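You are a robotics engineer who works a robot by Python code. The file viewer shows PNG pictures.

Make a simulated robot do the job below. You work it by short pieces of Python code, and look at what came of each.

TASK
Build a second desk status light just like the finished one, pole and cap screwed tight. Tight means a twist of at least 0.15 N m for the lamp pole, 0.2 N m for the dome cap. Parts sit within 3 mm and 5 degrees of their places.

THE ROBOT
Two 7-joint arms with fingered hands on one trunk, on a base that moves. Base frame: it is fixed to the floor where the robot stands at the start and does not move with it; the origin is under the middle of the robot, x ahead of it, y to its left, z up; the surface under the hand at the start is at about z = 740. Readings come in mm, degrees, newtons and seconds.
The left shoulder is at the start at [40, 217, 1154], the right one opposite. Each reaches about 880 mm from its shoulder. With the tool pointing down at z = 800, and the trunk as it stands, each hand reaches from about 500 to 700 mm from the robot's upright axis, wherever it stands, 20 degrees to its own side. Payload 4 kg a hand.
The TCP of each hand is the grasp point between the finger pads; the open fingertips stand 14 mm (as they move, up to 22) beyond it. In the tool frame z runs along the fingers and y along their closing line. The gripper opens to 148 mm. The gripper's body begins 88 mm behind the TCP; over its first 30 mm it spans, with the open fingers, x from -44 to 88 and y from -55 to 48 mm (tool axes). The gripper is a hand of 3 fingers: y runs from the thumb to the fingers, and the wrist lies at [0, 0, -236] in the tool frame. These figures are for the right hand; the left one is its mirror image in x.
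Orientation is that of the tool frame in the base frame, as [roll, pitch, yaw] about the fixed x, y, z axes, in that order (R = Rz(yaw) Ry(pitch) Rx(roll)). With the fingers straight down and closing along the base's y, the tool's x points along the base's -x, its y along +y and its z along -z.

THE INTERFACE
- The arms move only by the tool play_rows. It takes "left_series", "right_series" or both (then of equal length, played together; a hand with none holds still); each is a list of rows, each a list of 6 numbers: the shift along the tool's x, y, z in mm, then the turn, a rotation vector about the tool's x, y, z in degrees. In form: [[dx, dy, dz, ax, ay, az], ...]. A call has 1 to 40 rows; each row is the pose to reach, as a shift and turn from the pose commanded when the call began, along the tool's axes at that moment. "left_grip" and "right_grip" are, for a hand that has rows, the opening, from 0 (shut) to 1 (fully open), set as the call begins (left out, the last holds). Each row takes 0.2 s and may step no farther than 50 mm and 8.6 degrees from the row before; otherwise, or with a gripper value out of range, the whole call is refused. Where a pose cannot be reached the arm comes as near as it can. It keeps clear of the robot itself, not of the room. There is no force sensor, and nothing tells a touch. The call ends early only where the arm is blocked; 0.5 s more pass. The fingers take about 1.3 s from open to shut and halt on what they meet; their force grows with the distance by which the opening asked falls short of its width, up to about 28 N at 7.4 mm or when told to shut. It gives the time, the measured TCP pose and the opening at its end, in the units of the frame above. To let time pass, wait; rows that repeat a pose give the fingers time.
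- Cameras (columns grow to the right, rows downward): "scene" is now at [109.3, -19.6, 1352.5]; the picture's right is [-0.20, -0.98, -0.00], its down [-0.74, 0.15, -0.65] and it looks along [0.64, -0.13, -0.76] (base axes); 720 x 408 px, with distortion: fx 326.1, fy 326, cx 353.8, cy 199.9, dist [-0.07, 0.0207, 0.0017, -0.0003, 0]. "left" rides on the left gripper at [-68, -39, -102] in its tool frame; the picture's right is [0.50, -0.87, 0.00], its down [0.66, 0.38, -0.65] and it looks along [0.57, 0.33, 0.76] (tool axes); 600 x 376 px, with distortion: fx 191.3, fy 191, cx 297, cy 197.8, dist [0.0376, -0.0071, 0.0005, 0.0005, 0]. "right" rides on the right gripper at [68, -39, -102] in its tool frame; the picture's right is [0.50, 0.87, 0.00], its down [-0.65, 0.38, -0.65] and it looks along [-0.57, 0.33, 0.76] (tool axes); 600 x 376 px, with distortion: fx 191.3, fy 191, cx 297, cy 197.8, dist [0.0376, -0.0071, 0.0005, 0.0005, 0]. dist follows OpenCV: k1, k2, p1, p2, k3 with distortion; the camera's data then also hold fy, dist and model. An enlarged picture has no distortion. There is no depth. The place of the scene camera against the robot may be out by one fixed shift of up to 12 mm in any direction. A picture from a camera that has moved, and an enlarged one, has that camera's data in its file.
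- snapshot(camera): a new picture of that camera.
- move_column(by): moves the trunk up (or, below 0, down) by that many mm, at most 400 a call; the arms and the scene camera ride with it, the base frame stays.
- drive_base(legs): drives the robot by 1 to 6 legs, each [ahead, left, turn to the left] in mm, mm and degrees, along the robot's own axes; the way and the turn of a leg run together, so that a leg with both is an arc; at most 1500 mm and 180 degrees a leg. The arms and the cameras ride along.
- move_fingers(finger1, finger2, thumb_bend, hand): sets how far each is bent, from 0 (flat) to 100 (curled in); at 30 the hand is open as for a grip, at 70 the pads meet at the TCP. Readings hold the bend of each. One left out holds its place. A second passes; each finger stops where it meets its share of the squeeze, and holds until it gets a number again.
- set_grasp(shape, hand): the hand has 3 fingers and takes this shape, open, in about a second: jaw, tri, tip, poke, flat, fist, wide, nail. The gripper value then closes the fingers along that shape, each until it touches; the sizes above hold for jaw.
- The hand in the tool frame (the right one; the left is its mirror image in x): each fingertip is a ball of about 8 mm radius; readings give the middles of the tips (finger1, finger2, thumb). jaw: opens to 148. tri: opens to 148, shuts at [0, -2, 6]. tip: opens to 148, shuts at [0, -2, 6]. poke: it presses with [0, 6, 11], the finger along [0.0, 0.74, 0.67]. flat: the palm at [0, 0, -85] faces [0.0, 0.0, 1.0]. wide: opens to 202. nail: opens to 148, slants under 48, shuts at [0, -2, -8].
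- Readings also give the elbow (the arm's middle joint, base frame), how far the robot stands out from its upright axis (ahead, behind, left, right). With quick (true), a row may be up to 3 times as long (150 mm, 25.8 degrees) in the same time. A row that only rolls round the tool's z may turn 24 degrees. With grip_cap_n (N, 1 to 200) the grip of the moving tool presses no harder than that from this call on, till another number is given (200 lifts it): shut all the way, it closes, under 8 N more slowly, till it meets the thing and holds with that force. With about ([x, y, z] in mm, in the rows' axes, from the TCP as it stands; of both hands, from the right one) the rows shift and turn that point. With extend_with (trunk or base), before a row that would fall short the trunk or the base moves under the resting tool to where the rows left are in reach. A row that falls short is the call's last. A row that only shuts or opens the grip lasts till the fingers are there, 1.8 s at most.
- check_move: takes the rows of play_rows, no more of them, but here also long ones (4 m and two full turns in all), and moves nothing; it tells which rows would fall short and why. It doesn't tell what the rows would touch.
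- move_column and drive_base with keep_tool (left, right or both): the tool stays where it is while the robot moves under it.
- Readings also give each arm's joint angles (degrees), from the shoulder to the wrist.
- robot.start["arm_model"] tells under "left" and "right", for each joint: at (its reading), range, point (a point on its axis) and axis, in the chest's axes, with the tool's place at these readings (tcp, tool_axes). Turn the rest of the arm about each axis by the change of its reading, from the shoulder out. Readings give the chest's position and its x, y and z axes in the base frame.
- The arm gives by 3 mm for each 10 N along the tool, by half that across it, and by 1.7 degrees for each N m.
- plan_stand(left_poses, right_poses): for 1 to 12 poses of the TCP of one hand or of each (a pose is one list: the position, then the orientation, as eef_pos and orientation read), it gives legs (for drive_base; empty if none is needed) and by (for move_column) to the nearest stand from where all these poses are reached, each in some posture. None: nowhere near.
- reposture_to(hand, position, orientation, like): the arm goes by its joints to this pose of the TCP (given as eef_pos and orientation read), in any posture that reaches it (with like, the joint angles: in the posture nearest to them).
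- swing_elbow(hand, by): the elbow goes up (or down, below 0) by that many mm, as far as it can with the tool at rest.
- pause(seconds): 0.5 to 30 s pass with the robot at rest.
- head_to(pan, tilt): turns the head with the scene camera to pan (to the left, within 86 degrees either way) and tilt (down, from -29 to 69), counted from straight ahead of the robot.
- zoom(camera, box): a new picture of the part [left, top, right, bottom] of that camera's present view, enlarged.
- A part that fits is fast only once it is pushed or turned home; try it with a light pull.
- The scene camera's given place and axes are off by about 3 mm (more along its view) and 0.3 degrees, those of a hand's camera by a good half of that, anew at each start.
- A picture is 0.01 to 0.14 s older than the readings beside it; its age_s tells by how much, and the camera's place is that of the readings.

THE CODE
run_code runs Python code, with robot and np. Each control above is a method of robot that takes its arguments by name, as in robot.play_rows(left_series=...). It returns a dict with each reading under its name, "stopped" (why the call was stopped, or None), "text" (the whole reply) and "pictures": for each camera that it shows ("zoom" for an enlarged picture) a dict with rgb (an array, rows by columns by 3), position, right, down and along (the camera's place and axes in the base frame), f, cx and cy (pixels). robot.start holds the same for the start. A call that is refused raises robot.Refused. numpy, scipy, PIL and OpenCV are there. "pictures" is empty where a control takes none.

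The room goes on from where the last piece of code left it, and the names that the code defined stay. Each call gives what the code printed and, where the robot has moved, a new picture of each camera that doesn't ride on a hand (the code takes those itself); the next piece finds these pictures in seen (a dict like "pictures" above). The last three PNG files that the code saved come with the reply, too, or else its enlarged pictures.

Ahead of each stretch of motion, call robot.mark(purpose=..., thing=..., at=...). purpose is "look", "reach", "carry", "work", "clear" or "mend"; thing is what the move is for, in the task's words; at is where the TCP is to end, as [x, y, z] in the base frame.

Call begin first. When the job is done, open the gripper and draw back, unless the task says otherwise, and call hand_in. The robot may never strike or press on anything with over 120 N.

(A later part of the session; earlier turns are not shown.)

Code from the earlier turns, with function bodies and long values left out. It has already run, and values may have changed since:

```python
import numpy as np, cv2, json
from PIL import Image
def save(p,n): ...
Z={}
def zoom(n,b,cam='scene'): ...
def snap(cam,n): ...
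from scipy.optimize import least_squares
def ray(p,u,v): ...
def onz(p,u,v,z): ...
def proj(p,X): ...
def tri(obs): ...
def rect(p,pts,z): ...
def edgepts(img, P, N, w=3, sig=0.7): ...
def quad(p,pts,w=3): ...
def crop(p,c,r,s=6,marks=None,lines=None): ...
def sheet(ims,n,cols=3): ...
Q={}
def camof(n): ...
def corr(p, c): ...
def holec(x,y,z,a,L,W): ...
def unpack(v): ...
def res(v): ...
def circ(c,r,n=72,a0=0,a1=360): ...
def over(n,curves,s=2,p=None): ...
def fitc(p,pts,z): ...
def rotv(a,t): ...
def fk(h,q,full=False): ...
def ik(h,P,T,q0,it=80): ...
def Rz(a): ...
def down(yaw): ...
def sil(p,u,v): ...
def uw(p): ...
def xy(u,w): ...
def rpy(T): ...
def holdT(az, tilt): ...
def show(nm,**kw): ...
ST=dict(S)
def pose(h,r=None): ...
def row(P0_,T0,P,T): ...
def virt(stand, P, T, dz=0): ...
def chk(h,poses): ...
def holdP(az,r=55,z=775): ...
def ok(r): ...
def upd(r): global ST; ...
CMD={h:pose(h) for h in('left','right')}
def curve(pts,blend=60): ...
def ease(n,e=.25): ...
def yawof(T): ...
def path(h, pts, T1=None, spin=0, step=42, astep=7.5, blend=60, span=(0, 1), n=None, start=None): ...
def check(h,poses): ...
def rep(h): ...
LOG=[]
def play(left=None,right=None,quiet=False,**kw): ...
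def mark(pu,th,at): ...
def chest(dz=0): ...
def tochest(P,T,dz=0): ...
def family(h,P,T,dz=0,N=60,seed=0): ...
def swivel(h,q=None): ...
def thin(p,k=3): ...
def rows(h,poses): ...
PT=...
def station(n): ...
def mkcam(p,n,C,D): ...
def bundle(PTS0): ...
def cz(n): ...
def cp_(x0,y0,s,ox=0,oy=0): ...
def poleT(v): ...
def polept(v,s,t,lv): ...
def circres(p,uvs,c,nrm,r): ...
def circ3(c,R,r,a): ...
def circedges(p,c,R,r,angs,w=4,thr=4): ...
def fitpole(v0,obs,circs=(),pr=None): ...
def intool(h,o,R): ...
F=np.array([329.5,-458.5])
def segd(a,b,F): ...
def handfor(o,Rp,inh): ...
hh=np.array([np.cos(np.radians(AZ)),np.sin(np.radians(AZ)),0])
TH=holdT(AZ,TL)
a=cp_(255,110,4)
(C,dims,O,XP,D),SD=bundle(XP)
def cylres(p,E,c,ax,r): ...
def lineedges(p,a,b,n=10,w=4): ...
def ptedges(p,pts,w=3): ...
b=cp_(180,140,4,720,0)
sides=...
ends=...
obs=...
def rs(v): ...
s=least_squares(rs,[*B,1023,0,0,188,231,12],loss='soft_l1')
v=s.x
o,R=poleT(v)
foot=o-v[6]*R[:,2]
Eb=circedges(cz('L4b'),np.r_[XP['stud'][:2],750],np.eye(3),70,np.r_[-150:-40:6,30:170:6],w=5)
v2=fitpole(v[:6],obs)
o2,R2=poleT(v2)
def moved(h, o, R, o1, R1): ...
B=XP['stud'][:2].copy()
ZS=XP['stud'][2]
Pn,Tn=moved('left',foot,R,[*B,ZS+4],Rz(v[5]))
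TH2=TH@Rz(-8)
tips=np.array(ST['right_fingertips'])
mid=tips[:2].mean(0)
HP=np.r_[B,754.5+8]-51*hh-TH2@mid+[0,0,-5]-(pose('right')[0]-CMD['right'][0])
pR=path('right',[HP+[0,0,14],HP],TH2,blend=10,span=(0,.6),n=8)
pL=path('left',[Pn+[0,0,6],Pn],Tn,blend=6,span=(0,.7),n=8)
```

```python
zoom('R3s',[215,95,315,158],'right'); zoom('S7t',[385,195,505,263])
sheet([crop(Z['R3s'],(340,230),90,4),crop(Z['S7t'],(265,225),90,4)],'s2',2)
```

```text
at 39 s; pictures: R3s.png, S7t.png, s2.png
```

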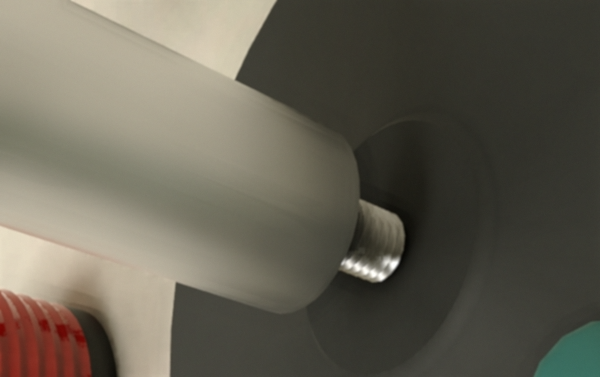

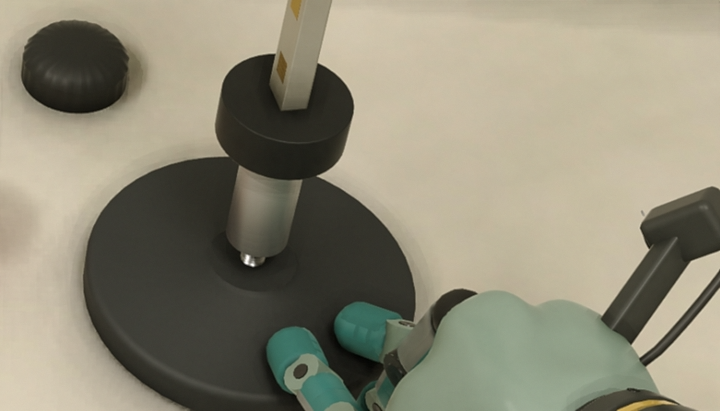

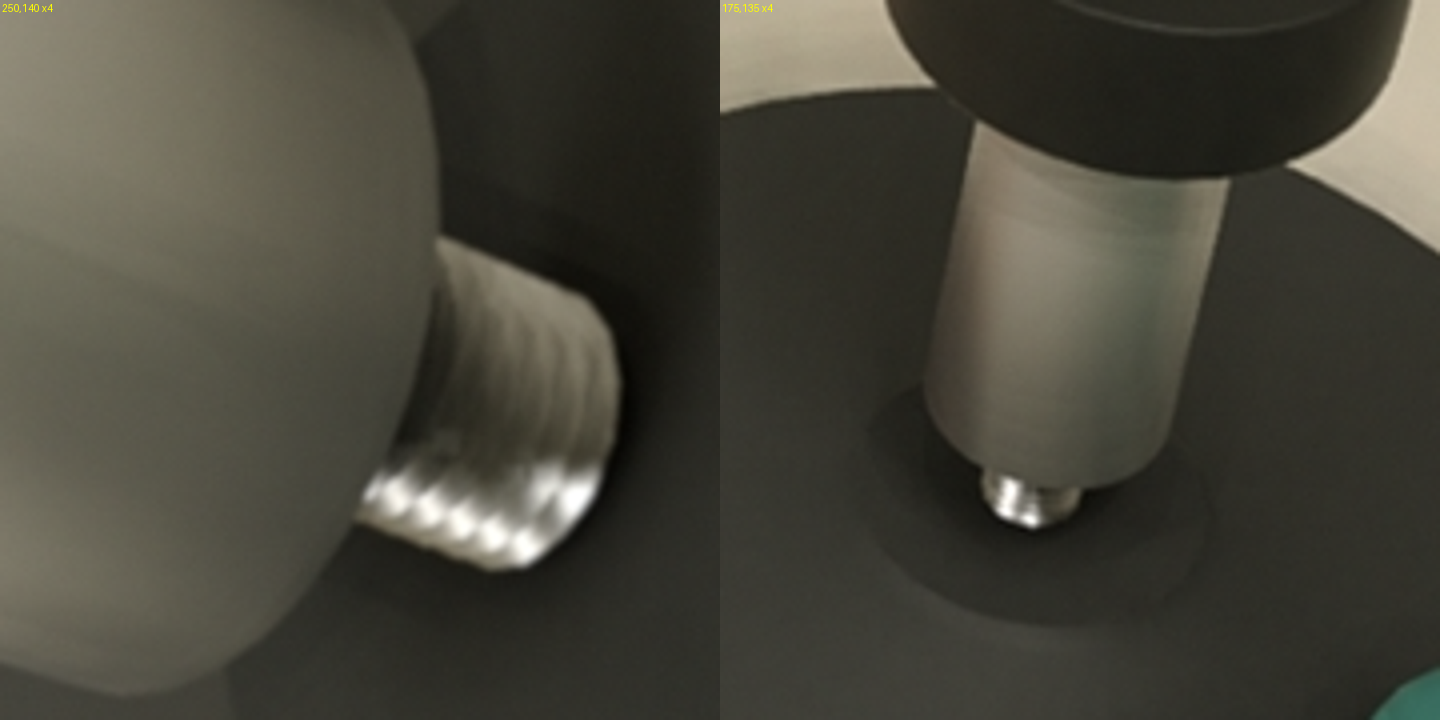

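```python
a=cp_(250,140,4); b=cp_(175,135,4,720,0)
sides={'R3s':np.r_[lineedges(Z['R3s'],(85,6),(230,78),8),lineedges(Z['R3s'],(245,86),(330,130),6),lineedges(Z['R3s'],(185,285),(270,309),6)],
       'S7t':np.r_[lineedges(Z['S7t'],b(972,140),b(928,360),8),lineedges(Z['S7t'],b(1226,200),b(1176,400),8)]}
ends={'R3s':ptedges(Z['R3s'],[a(420,60),a(435,120),a(440,180),a(432,300),a(412,390),a(380,470),a(335,550),a(290,610),a(235,655)]),
      'S7t':ptedges(Z['S7t'],[b(935,422),b(955,450),b(980,466),b(1020,479),b(1060,485),b(1100,485),b(1130,478),b(1155,458)])}
ss_={'R3s':np.r_[lineedges(Z['R3s'],a(460,247),a(570,290),6,2),lineedges(Z['R3s'],a(375,527),a(475,565),6,2)],'S7t':np.array([b(981,482),b(1081,500)])}
se={'R3s':ptedges(Z['R3s'],[a(605,320),a(619,370),a(616,430),a(603,480),a(575,525),a(535,560)],2),'S7t':ptedges(Z['S7t'],[b(990,508),b(1010,523),b(1032,528),b(1055,523),b(1072,513)],2)}
obs=[('L5t',(220,89),1,-1,'sh'),('L5t',(357,84),1,1,'sh'),('L5t',(363,214),-1,1,'sh'),('L5t',(246,137),1,-1,'top'),('L5t',(330,134),1,1,'top'),('L5t',(337,229),-1,1,'top'),
     ('L5f',(285,161),1,-1,'ft'),('L5f',(342,158),1,1,'ft')]
s=least_squares(rs,[*B,1011,0,0,187,232,12.5],loss='soft_l1'); v=s.x; print(v,np.abs(s.fun).max())
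o,R=poleT(v); foot=o-v[6]*R[:,2]; ez=np.array([0,0,1.])
s2=least_squares(lambda u:np.concatenate([np.r_[cylres(cz(im),ss_[im],u[:3],ez,u[3]),circres(cz(im),se[im],u[:3],ez,u[3])] for im in ss_]),[*B,762,5],loss='soft_l1'); print('stud foot',s2.x,np.abs(s2.fun).max())
print('foot',foot,'diff',foot-s2.x[:3])
```

```text
[ 642.3  -517.36 1009.43   -0.35    0.62  186.38  229.96   12.44] 3.2810388930570786
stud foot [ 640.55 -519.02  764.73    4.94] 0.9566638977377729
foot [ 639.82 -518.77  779.49] diff [-0.73  0.25 14.76]
at 39 s; pictures: none, as the robot has not moved
```

```python
B=s2.x[:2].copy(); PSI=v[5]
P1,T1=moved('left',foot,R,[*B,778],Rz(PSI)); P2=P1+[0,0,-9]
mark('carry','lamp pole',P2)
play(left=path('left',[P1],T1,n=2)+path('left',[P2],start=(P1,T1),n=5))
def view(k):
    zoom(f'R{k}s',[190,80,330,168],'right'); zoom(f'L{k}t',[226,190,366,278],'left'); zoom(f'S{k}s',[385,195,505,263])
    sheet([Image.fromarray(Z[n]['rgb']) for n in[f'R{k}s',f'L{k}t',f'S{k}s']],'s1',2)
view(8)
```

```text
["left joints allow a turn about the tool's z of: [340.0, -30.0]"]
left [ 649.5 -518.4  956.3] [179.7, 1.0, 33.4] err(base) [0.87 0.29 1.22] rot [-0.44 -0.07  0.15] w 9.7 
  q [83.7, 46.8, -69.9, 75.1, -144.0, 129.2, 153.3] elbow [557.8, -258.4, 1129.1] tips [[-7.5, 4.9, 4.6], [5.5, 2.5, 3.7], [0.1, -12.8, 3.4]] chest z 1151.1 t 41.0
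at 41 s; pictures: scene, L8t.png, S8s.png, s1.png
```

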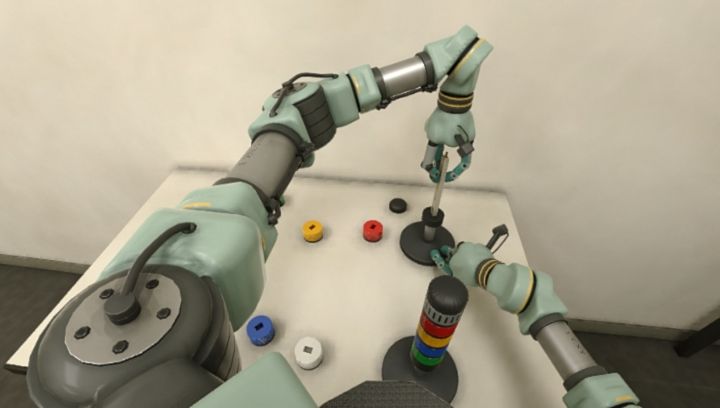

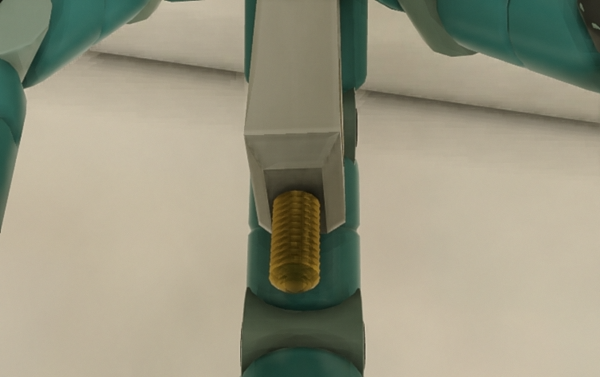

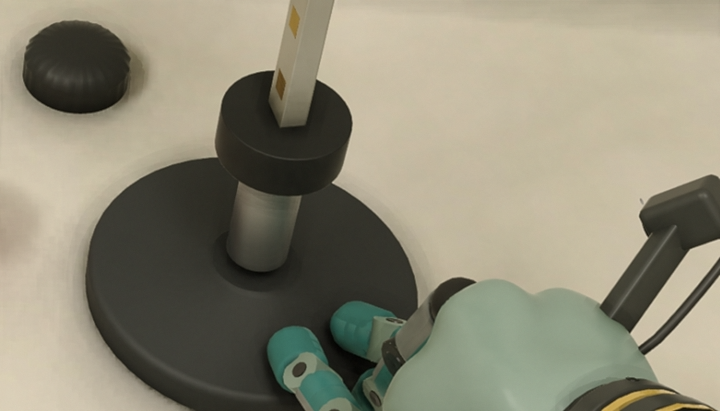

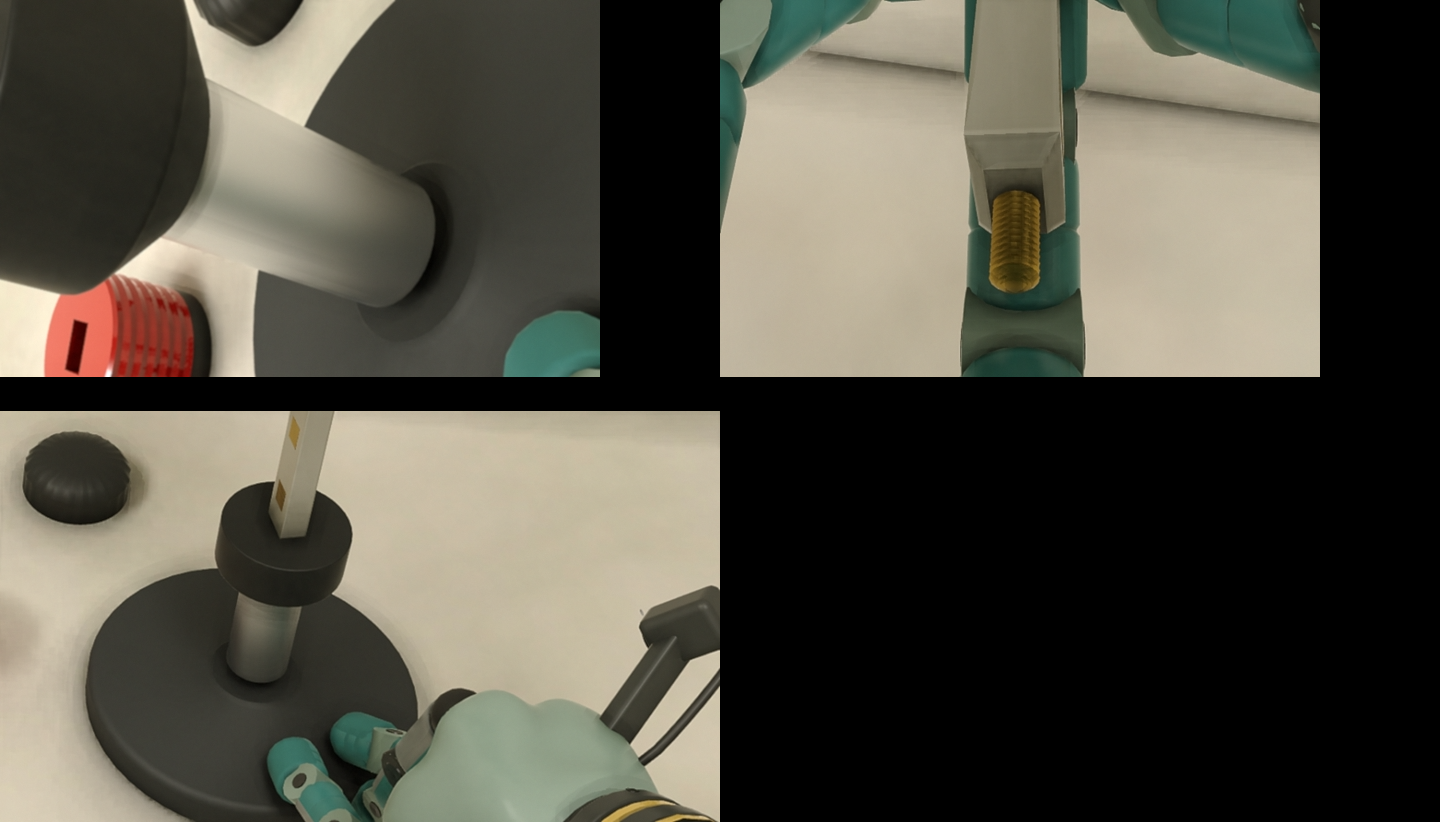

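```python
rep('right'); print(LOG[-1])
def tubefit(ims,c0,ax=np.array([0,0,1.])):
    c=np.array(c0,float)
    for w in (6,3):
        E={}
        for im in ims:
            p=cz(im); d=p['position']-c; az=np.degrees(np.arctan2(d[1],d[0])); e=circedges(p,c,np.eye(3),12.45,az+np.arange(-70,71,10),w,2)
            sd=[]
            for sg in(-1,1):
                an=az+sg*np.degrees(np.arccos(12.45/np.linalg.norm(d[:2]))); q=circ3(c,np.eye(3),12.45,[an])[0]; uv=proj(p,[q+[0,0,3],q+[0,0,22]]); sd.append(lineedges(p,*uv,8,w))
            E[im]=(e,np.concatenate(sd))
        s=least_squares(lambda u:np.concatenate([np.r_[circres(cz(im),E[im][0],u,ax,12.45),cylres(cz(im),E[im][1],u,ax,12.45)] for im in ims]),c,loss='cauchy'); c=s.x
    print('foot',c,np.median(np.abs(s.fun))); return c
ft=tubefit(['R8s','S8s'],[*B,770])
sheet([over(n,[circ(ft,12.45,36),circ((*B,764),17,36),circ((*B,741.5),69.5)]) for n in['R8s','S8s']],'s1',1)
```

```text
right [ 590.9 -540.7  785. ] [-121.1, -7.3, -63.6] err(base) [ 1.92  1.65 12.48] rot [ 1.17  0.16 -0.52] w 0.0 
  q [53.4, -11.7, -73.3, 52.4, -120.1, 32.6, -41.3] elbow [125.4, -646.7, 951.9] tips [[11.7, 11.2, 15.2], [-12.5, 7.0, 13.8], [0.3, 33.8, -10.9]] chest z 1151.1 t 41.0
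time: 41.0
left_eef_pos: [649.5, -518.4, 956.3]
left_orientation: [179.7, 1.0, 33.4]
left_grip_width: 9.7
left_shape: jaw
left_bend: [70.0, 71.0, 67.0]
left_fingertips: [[-7.5, 4.9, 4.6], [5.5, 2.5, 3.7], [0.1, -12.8, 3.4]]
left_joint angles: [83.7, 46.8, -69.9, 75.1, -144.0, 129.2, 153.3]
left_elbow: [557.8, -258.4, 1129.1]
right_eef_pos: [590.9, -540.7, 785.0]
right_orientation: [-121.1, -7.3, -63.6]
right_grip_width: 0.0
right_shape: flat
right_bend: [61.0, 62.0, 77.0]
right_fingertips: [[11.7, 11.2, 15.2], [-12.5, 7.0, 13.8], [0.3, 33.8, -10.9]]
right_joint angles: [53.4, -11.7, -73.3, 52.4, -120.1, 32.6, -41.3]
right_elbow: [125.4, -646.7, 951.9]
left joints allow a turn about the tool's z of: [340.0, -30.0]
trunk travel left (down, up): [-325.0, 181.0]
robot x, y, heading: [-0.9, -317.6, -49.8]
stands out: [622.0, 276.0, 537.0, 281.0]
chest position: [4.0, -320.9, 1151.1]
chest axes: [[0.6466, -0.7628, -0.0022], [0.7628, 0.6466, -0.0001], [0.0015, -0.0016, 1.0]]
head pan, tilt: [50.1, 42.0]
foot [ 640.9  -519.55  770.88] 0.22658763751962754
at 41 s; pictures: s1.png
```

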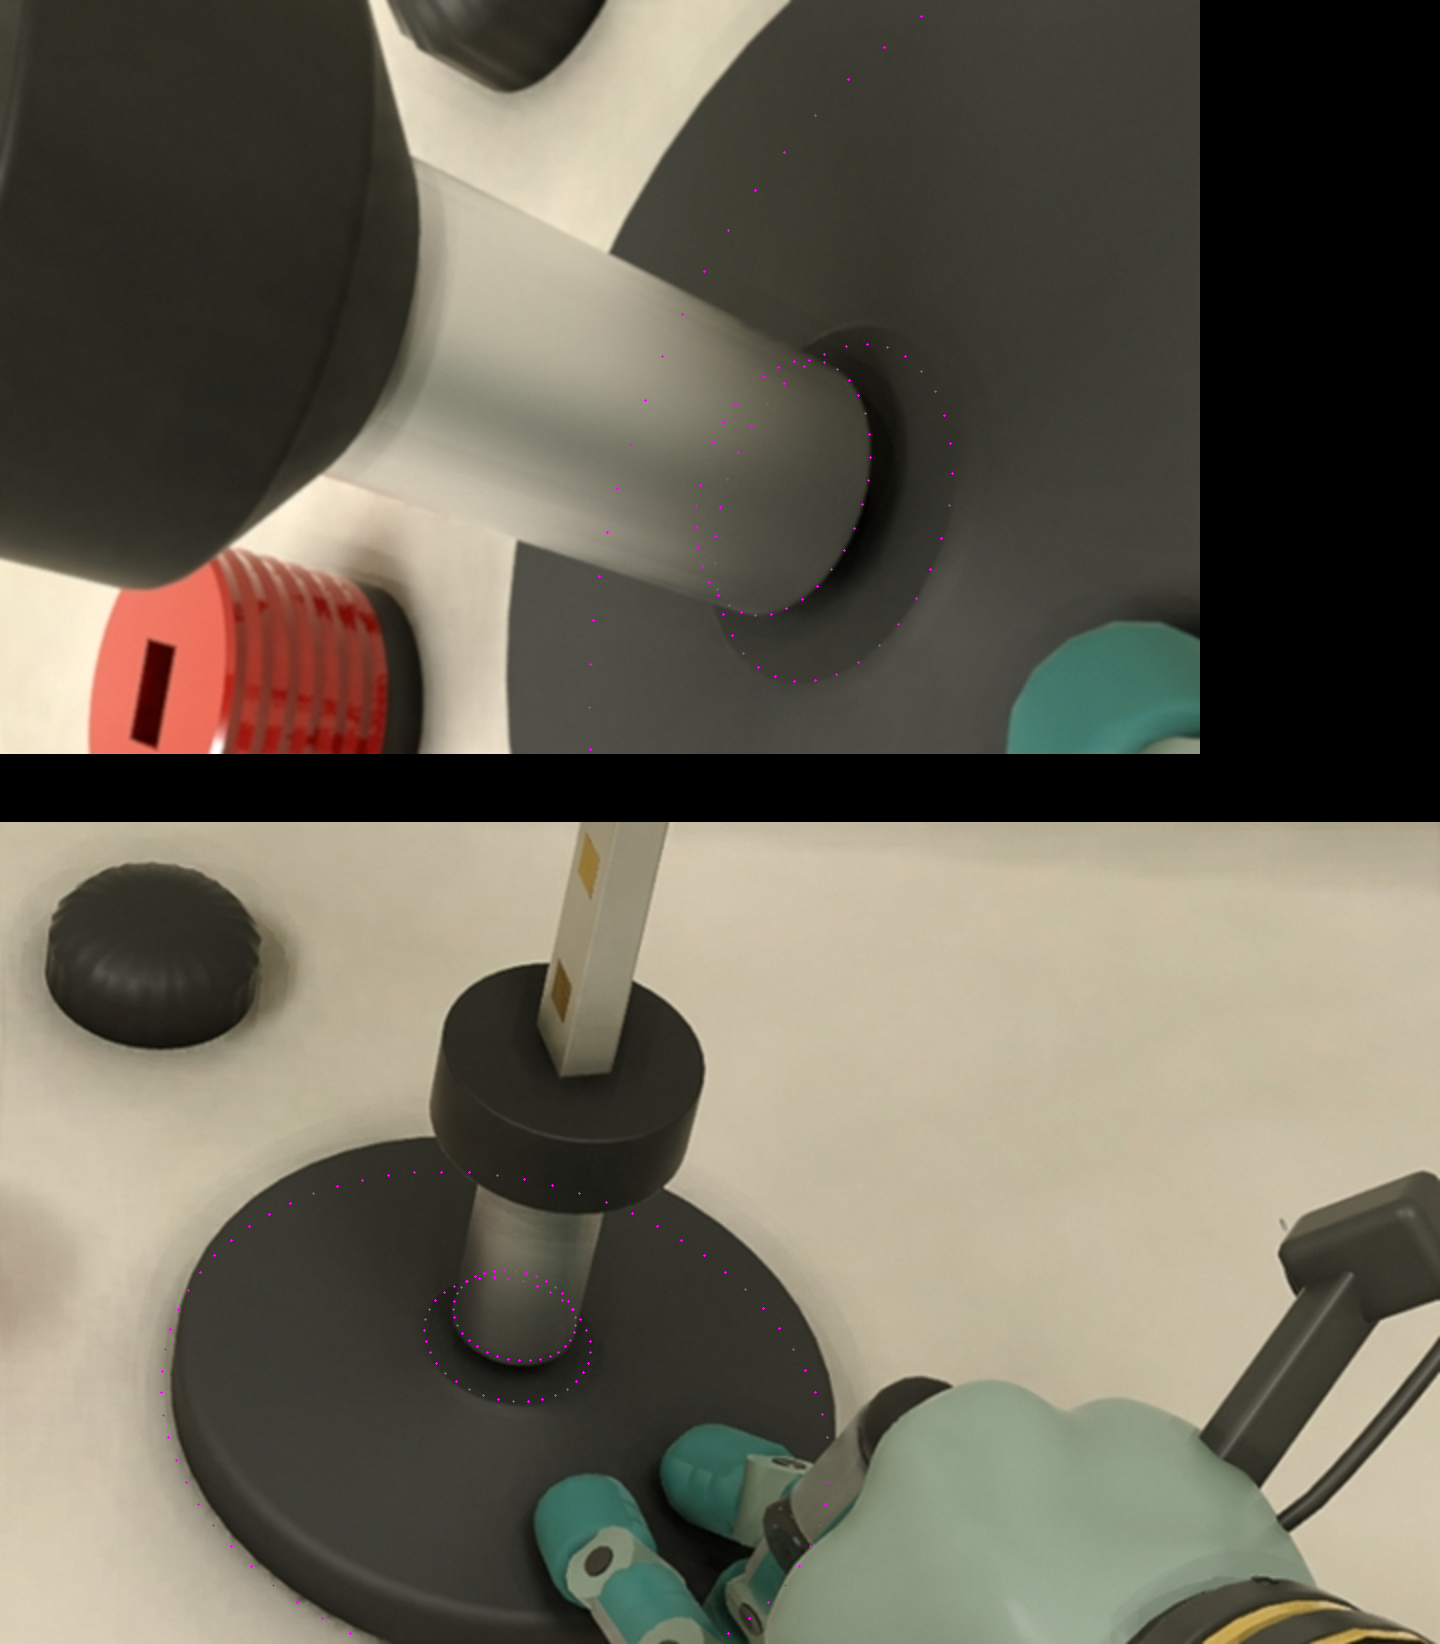

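```python
def aim(h):
    r=robot.check_move(**{h+'_series':[[0,0,0,0,0,0]]}); t=np.array(r[h+' fingertips at the last pose, as now bent (base frame)']); tp=np.array(ST[h+'_fingertips'])
    p,T=pose(h); pc,Tc=CMD[h]
    print(h,'aim - measured',(t-(p+tp@T.T)).mean(0),'aim - my command',(t-(pc+tp@Tc.T)).mean(0))
aim('right');aim('left')
```

```text
right aim - measured [ -2.12  -0.39 -11.5 ] aim - my command [0.21 1.26 0.92]
left aim - measured [-1.6  -1.03 -1.4 ] aim - my command [-0.72 -0.77 -0.2 ]
at 41 s; pictures: scene
```

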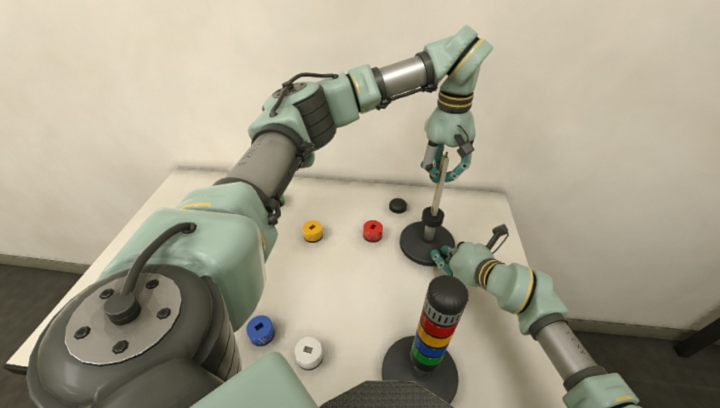

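```python
def screw(h,c,ang,dz=0,rate=8.3,start=None,e=.12):
    p,T=start or CMD[h]; c=np.r_[c[:2],0]
    for n in range(1,200):
        s=ease(n,e)
        if np.max(np.diff(np.r_[0,s]))*abs(ang)<=rate: break
    return [(c+Rz(ang*t)@(p-c)+[0,0,dz*t],Rz(ang*t)@T) for t in s]
B=ft[:2].copy(); err=pose('left')[0]-CMD['left'][0]
p1=path('left',[CMD['left'][0]+[0,0,-3]],n=2); p2=screw('left',B-.5*err[:2],-150,-1,start=p1[-1])
pR=path('right',[CMD['right'][0]+[0,0,7]],n=3)
mark('work','lamp pole',p2[-1][0])
play(left=p1+p2,right=pR)
view(9); ft=tubefit(['R9s','S9s'],ft+[0,0,-2])
```

```text
["left joints allow a turn about the tool's z of: [190.0, -170.0]", "right joints allow a turn about the tool's z of: [80.0, -140.0]"]
left [ 635.1 -523.   955.8] [-179.2, 0.9, -116.4] err(base) [1.2  1.65 4.72] rot [ 0.66  0.03 -0.05] w 9.8 
  q [96.8, 47.2, -94.1, 78.6, -123.7, 112.5, 17.6] elbow [555.2, -252.4, 1183.7] tips [[-7.5, 4.9, 4.6], [4.1, 0.5, 3.2], [-0.3, -11.8, 5.0]] chest z 1151.0 t 46.0
right [ 589.4 -539.9  784.2] [-121.9, -7.1, -63.8] err(base) [0.42 2.45 4.68] rot [ 0.35  0.22 -0.24] w 0.0 
  q [53.9, -11.5, -73.6, 52.8, -121.2, 33.5, -39.7] elbow [127.2, -646.0, 949.2] tips [[12.9, 12.0, 14.8], [-17.3, 9.1, 14.0], [0.3, 33.8, -10.9]] chest z 1151.0 t 46.0
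foot [ 639.69 -521.16  770.23] 0.238093600027745
at 46 s; pictures: scene, L9t.png, S9s.png, s1.png
```

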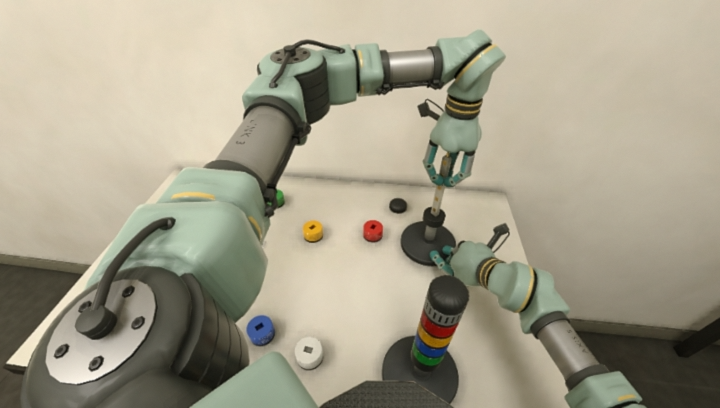

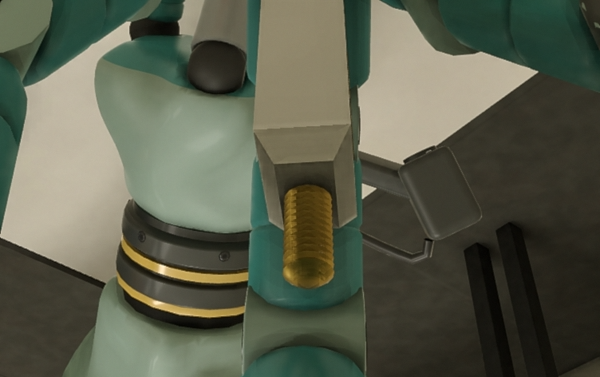

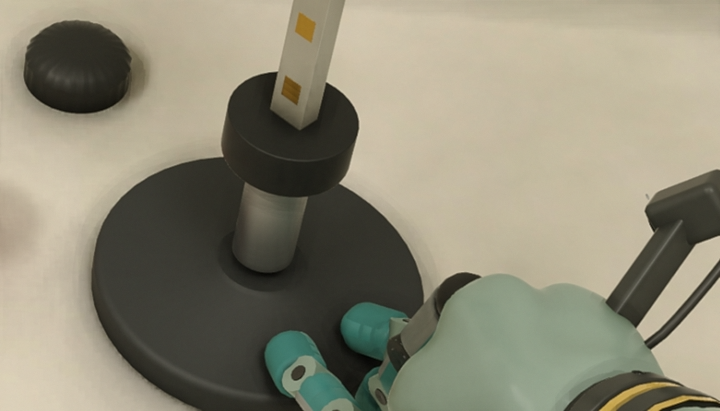

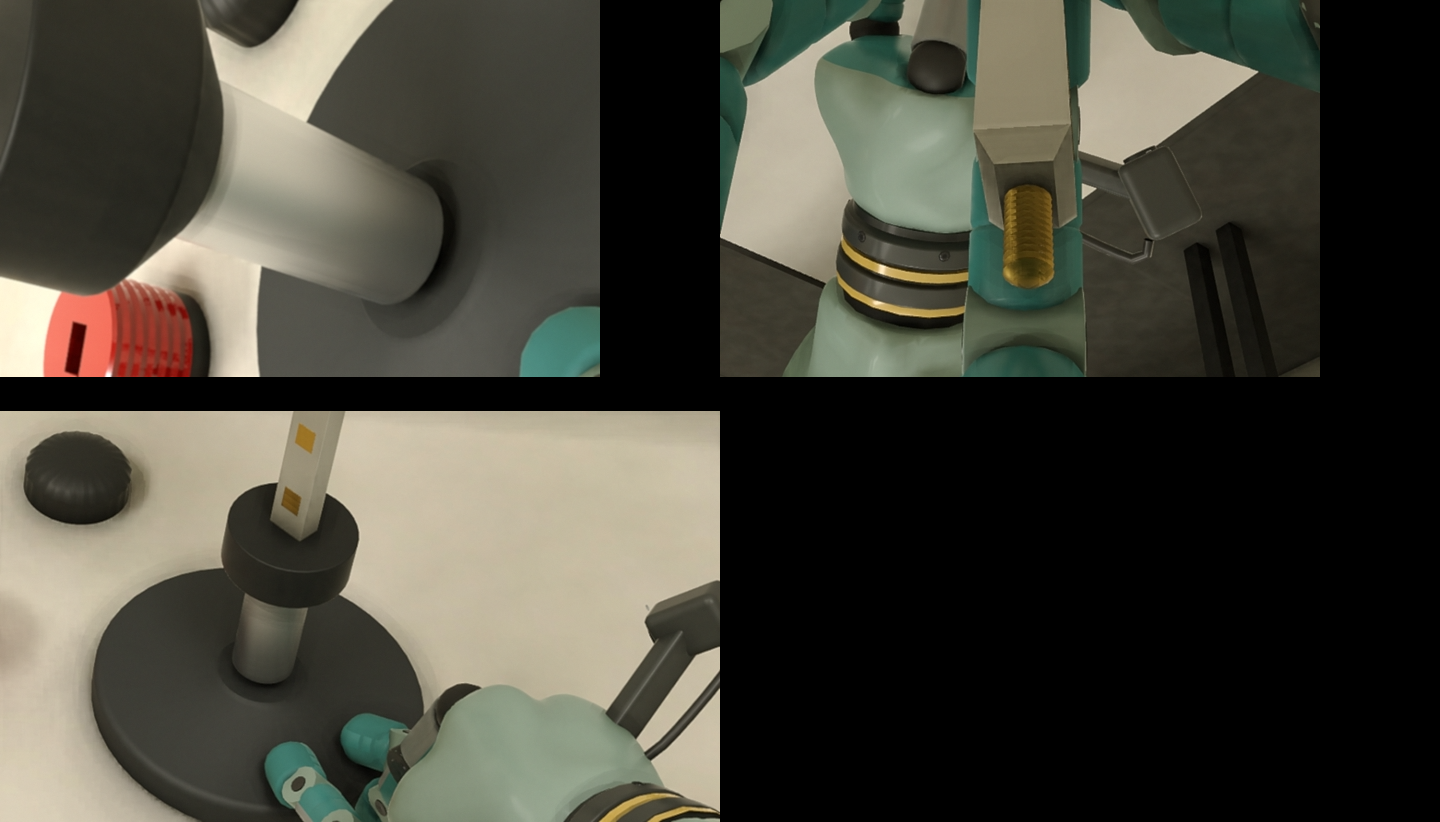

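```python
zoom('S9F',[375,300,495,400]); zoom('S9G',[385,270,505,338])
def vfit(im,c0,spec,w=5):
    # spec: list of (dz, r, angle half-range); fits centre xy at given z from one camera
    p=cz(im); c=np.array(c0,float)
    for ww in (w,2.5):
        az=np.degrees(np.arctan2(*(p['position']-c)[1::-1])); Es=[circedges(p,c+[0,0,dz],np.eye(3),r,az+np.array(a),ww,2) for dz,r,a in spec]
        s=least_squares(lambda u:np.concatenate([circres(p,E,np.r_[u,c[2]+dz],ez,r) for E,(dz,r,a) in zip(Es,spec)]),c[:2],loss='cauchy'); c[:2]=s.x
    return c,np.median(np.abs(s.fun))
print(vfit('S9s',[*ft[:2],741.5],[(0,69.5,np.arange(-80,-20,5))]))
sheet([over(n,[circ((*F,741.5),69.5)]+[circ((*F,z),25,24,*( (110,250) if n!='fin1' else (60,200))) for z in (820,840,870,900,930,960,990)]) for n in ['fin','fin1','S9F']],'s1',1)
```

```text
(array([ 641.28, -522.94,  741.5 ]), np.float64(0.09528755025749311))
at 46 s; pictures: S9F.png, S9G.png
```

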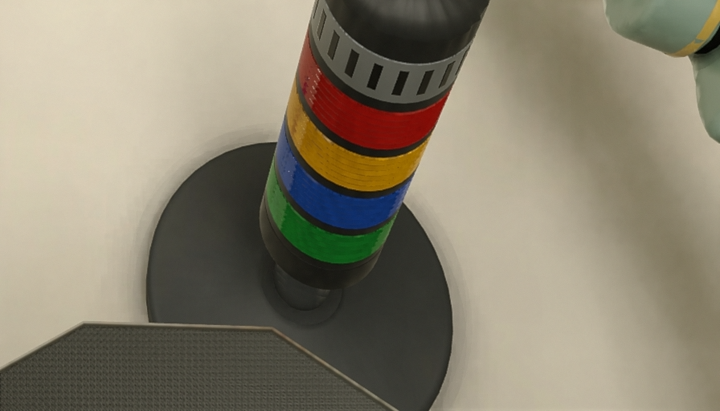

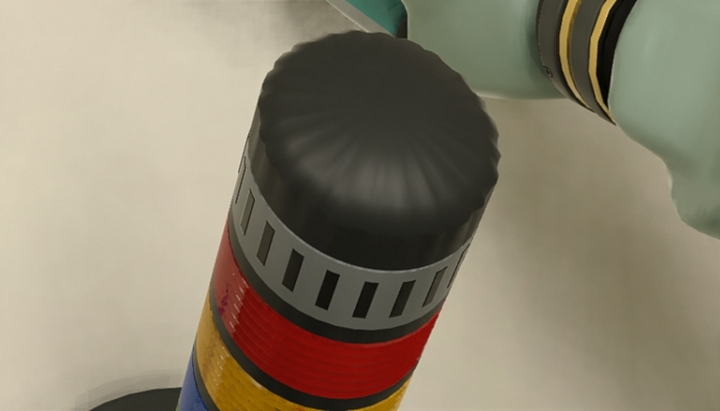

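```python
pts={'S9F':{'gb':[(275,228),(300,253),(340,265),(370,255)],'bb':[(285,190),(310,217),(350,230),(385,219)],'yb':[(295,148),(320,177),(365,191),(400,181)],'rb':[(305,105),(330,136),(380,150),(415,141)],'zb':[(320,60),(350,91),(395,104),(430,98)]},
     'fin':{'gb':[(288,222),(305,243),(335,253)],'bb':[(310,197),(335,222),(362,230)],'yb':[(332,168),(360,196),(392,204)],'rb':[(358,137),(385,167),(420,175)]}}
E={im:{k:ptedges(Z[im],v,3) for k,v in d.items()} for im,d in pts.items()}
Eb={'S9F':ptedges(Z['S9F'],[(147,290),(149,260),(158,225)],3),'fin':ptedges(Z['fin'],[(178,288),(190,312),(215,338),(250,359),(290,369),(325,362)],3),'fin1':ptedges(Z['fin1'],[(290,350),(315,380),(360,392),(410,380),(450,348),(465,315)],3)}
lv=dict(gb=0,bb=30,yb=60,rb=90,zb=120)
def rs2(u):
    r=[circres(cz(im),e,np.r_[u[:2],u[2]+lv[k]],ez,24.5) for im,d in E.items() for k,e in d.items()]
    r+=[circres(cz(im),e,np.r_[u[:2],742],ez,69.5) for im,e in Eb.items()]; return np.concatenate(r)
s=least_squares(rs2,[*F,845],loss='soft_l1'); print(s.x,np.abs(s.fun).mean()); F=s.x[:2].copy()
p=cz('S9s'); print('own collar top',vfit('S9s',[*ft[:2],846.2],[(0,25,np.arange(100,150,6)),(-20,25,np.arange(-60,-20,5))]))
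sheet([over('S9F',[circ((*F,s.x[2]+z),24.5,24,110,250) for z in (-24,-4,0,30,60,90,120,146)]),over('S9G',[circ((*F,s.x[2]+z),24.5,48) for z in (146,158,168)])],'s1',1)
```

```text
[ 332.4  -458.06  849.05] 1.8985526479303836
own collar top (array([ 642.4 , -521.57,  846.2 ]), np.float64(0.647960568031215))
at 46 s; pictures: s1.png
```

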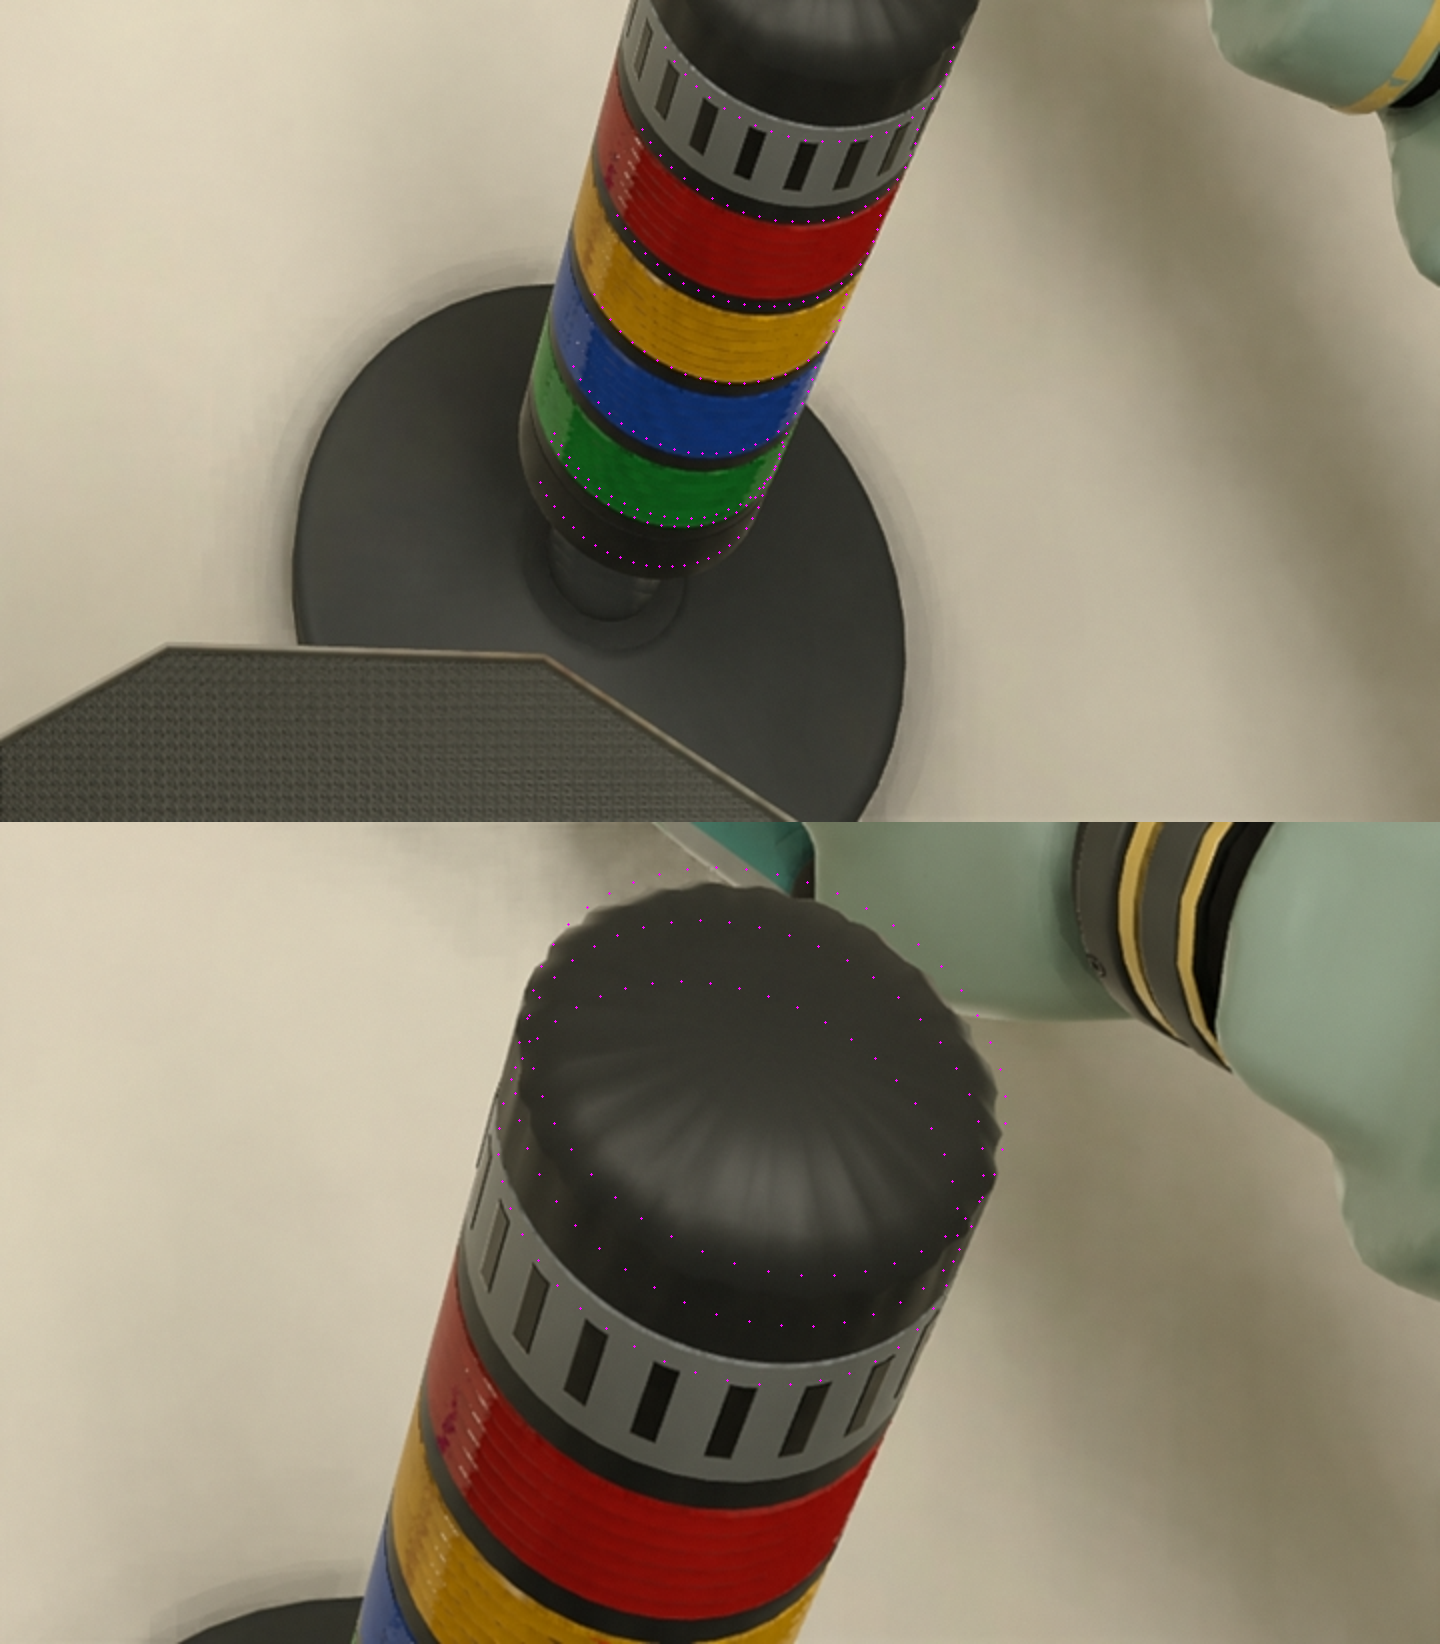

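```python
def coreedges(ims,v,w=3):
    # fit the core's shoulder corners etc. by edges: returns edge points per image with the 3D segment they belong to
    out=[]
    for im,segs in ims.items():
        p=cz(im)
        for sg in segs:
            A_,B_=[polept2(v,*e) for e in sg]; uv=proj(p,[A_,B_]); H,W=p['rgb'].shape[:2]
            P=uv[0]+np.linspace(.12,.88,9)[:,None]*(uv[1]-uv[0]); m=(P[:,0]>6)&(P[:,0]<W-7)&(P[:,1]>6)&(P[:,1]<H-7)
            if m.sum()<2: continue
            d=(uv[1]-uv[0])/np.linalg.norm(uv[1]-uv[0]); E,st=edgepts(p['rgb'],P[m],[np.array([-d[1],d[0]])]*m.sum(),w)
            if (st>1.5).any(): out.append((im,sg,E[st>1.5]))
    return out
def polept2(v,s,t,z):
    o,R=poleT(v); k=max(0,z)*2/3; return o+R@np.array([s*(7.5-k),-t*(4.9-k),z])
zoom('L9f',[246,88,346,151],'left'); zoom('L9b',[200,30,400,160],'left')
sheet([Image.fromarray(Z[n]['rgb']) for n in['L9f','L9b']],'s1',2)
Eb=circedges(cz('L9b'),np.r_[641,-522,750],np.eye(3),68.6,np.r_[-80:20:6,60:130:6],w=5)
print('base rim by L',least_squares(lambda u:circres(cz('L9b'),Eb,np.r_[u[:2],750],ez,68.6),[*B],loss='cauchy').x)
```

```text
base rim by L [ 642.56 -520.11]
at 46 s; pictures: L9f.png, L9b.png, s1.png
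```

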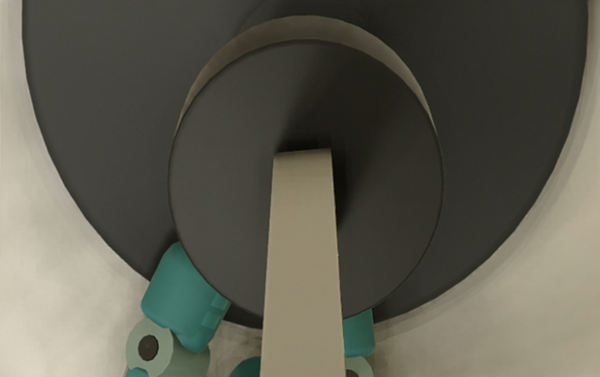

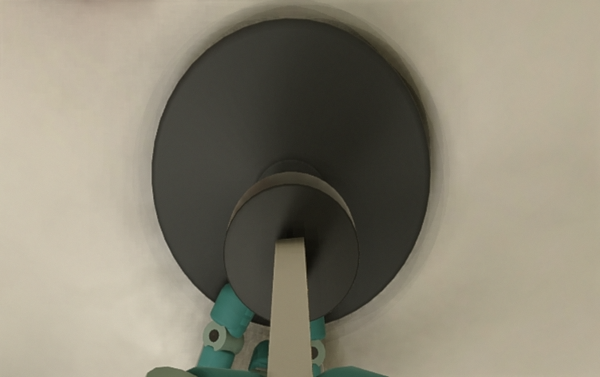

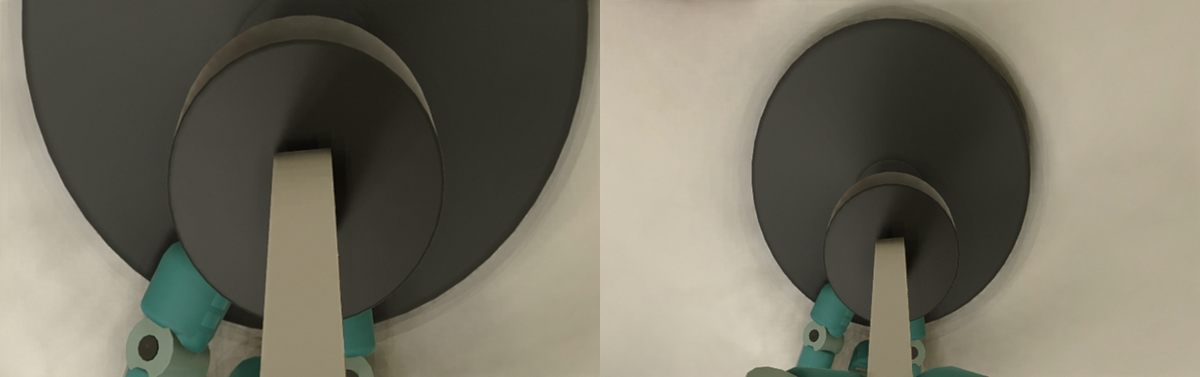

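```python
obs=[('L9t',(254,130),1,-1,'sh'),('L9t',(350,124),1,1,'sh'),('L9t',(357,216),-1,1,'sh'),('L9t',(273,164),1,-1,'top'),('L9t',(333,161),1,1,'top'),('L9t',(338,228),-1,1,'top'),
     ('L9f',(274,154),1,-1,'ft'),('L9f',(331,149),1,1,'ft')]
v=fitpole([641,-521,1001,0,0,37],obs); o,R=poleT(v); print('foot by L',o-230.5*R[:,2], 'in tool',intool('left',o,R)[0])
zoom('R9w',[0,0,400,251],'right'); zoom('S9w',[370,130,500,275])
sheet([over('R9w',[circ((*ft[:2],z),r) for z,r in [(740,70),(752,69),(846,25),(826,25)]]),over('S9w',[circ((*ft[:2],z),r) for z,r in [(740,70),(752,69),(846,25),(826,25)]]+[np.array([[*ft[:2],z] for z in range(850,1010,5)])])],'s1',1)
```

```text
fit [ 642.84 -519.47 1001.59   -0.06   -0.1    38.22] rms 0.6 max 1.7
foot by L [ 643.23 -519.71  771.09] in tool [ -7.32  -6.   -45.6 ]
at 46 s; pictures: R9w.png, S9w.png, s1.png
```

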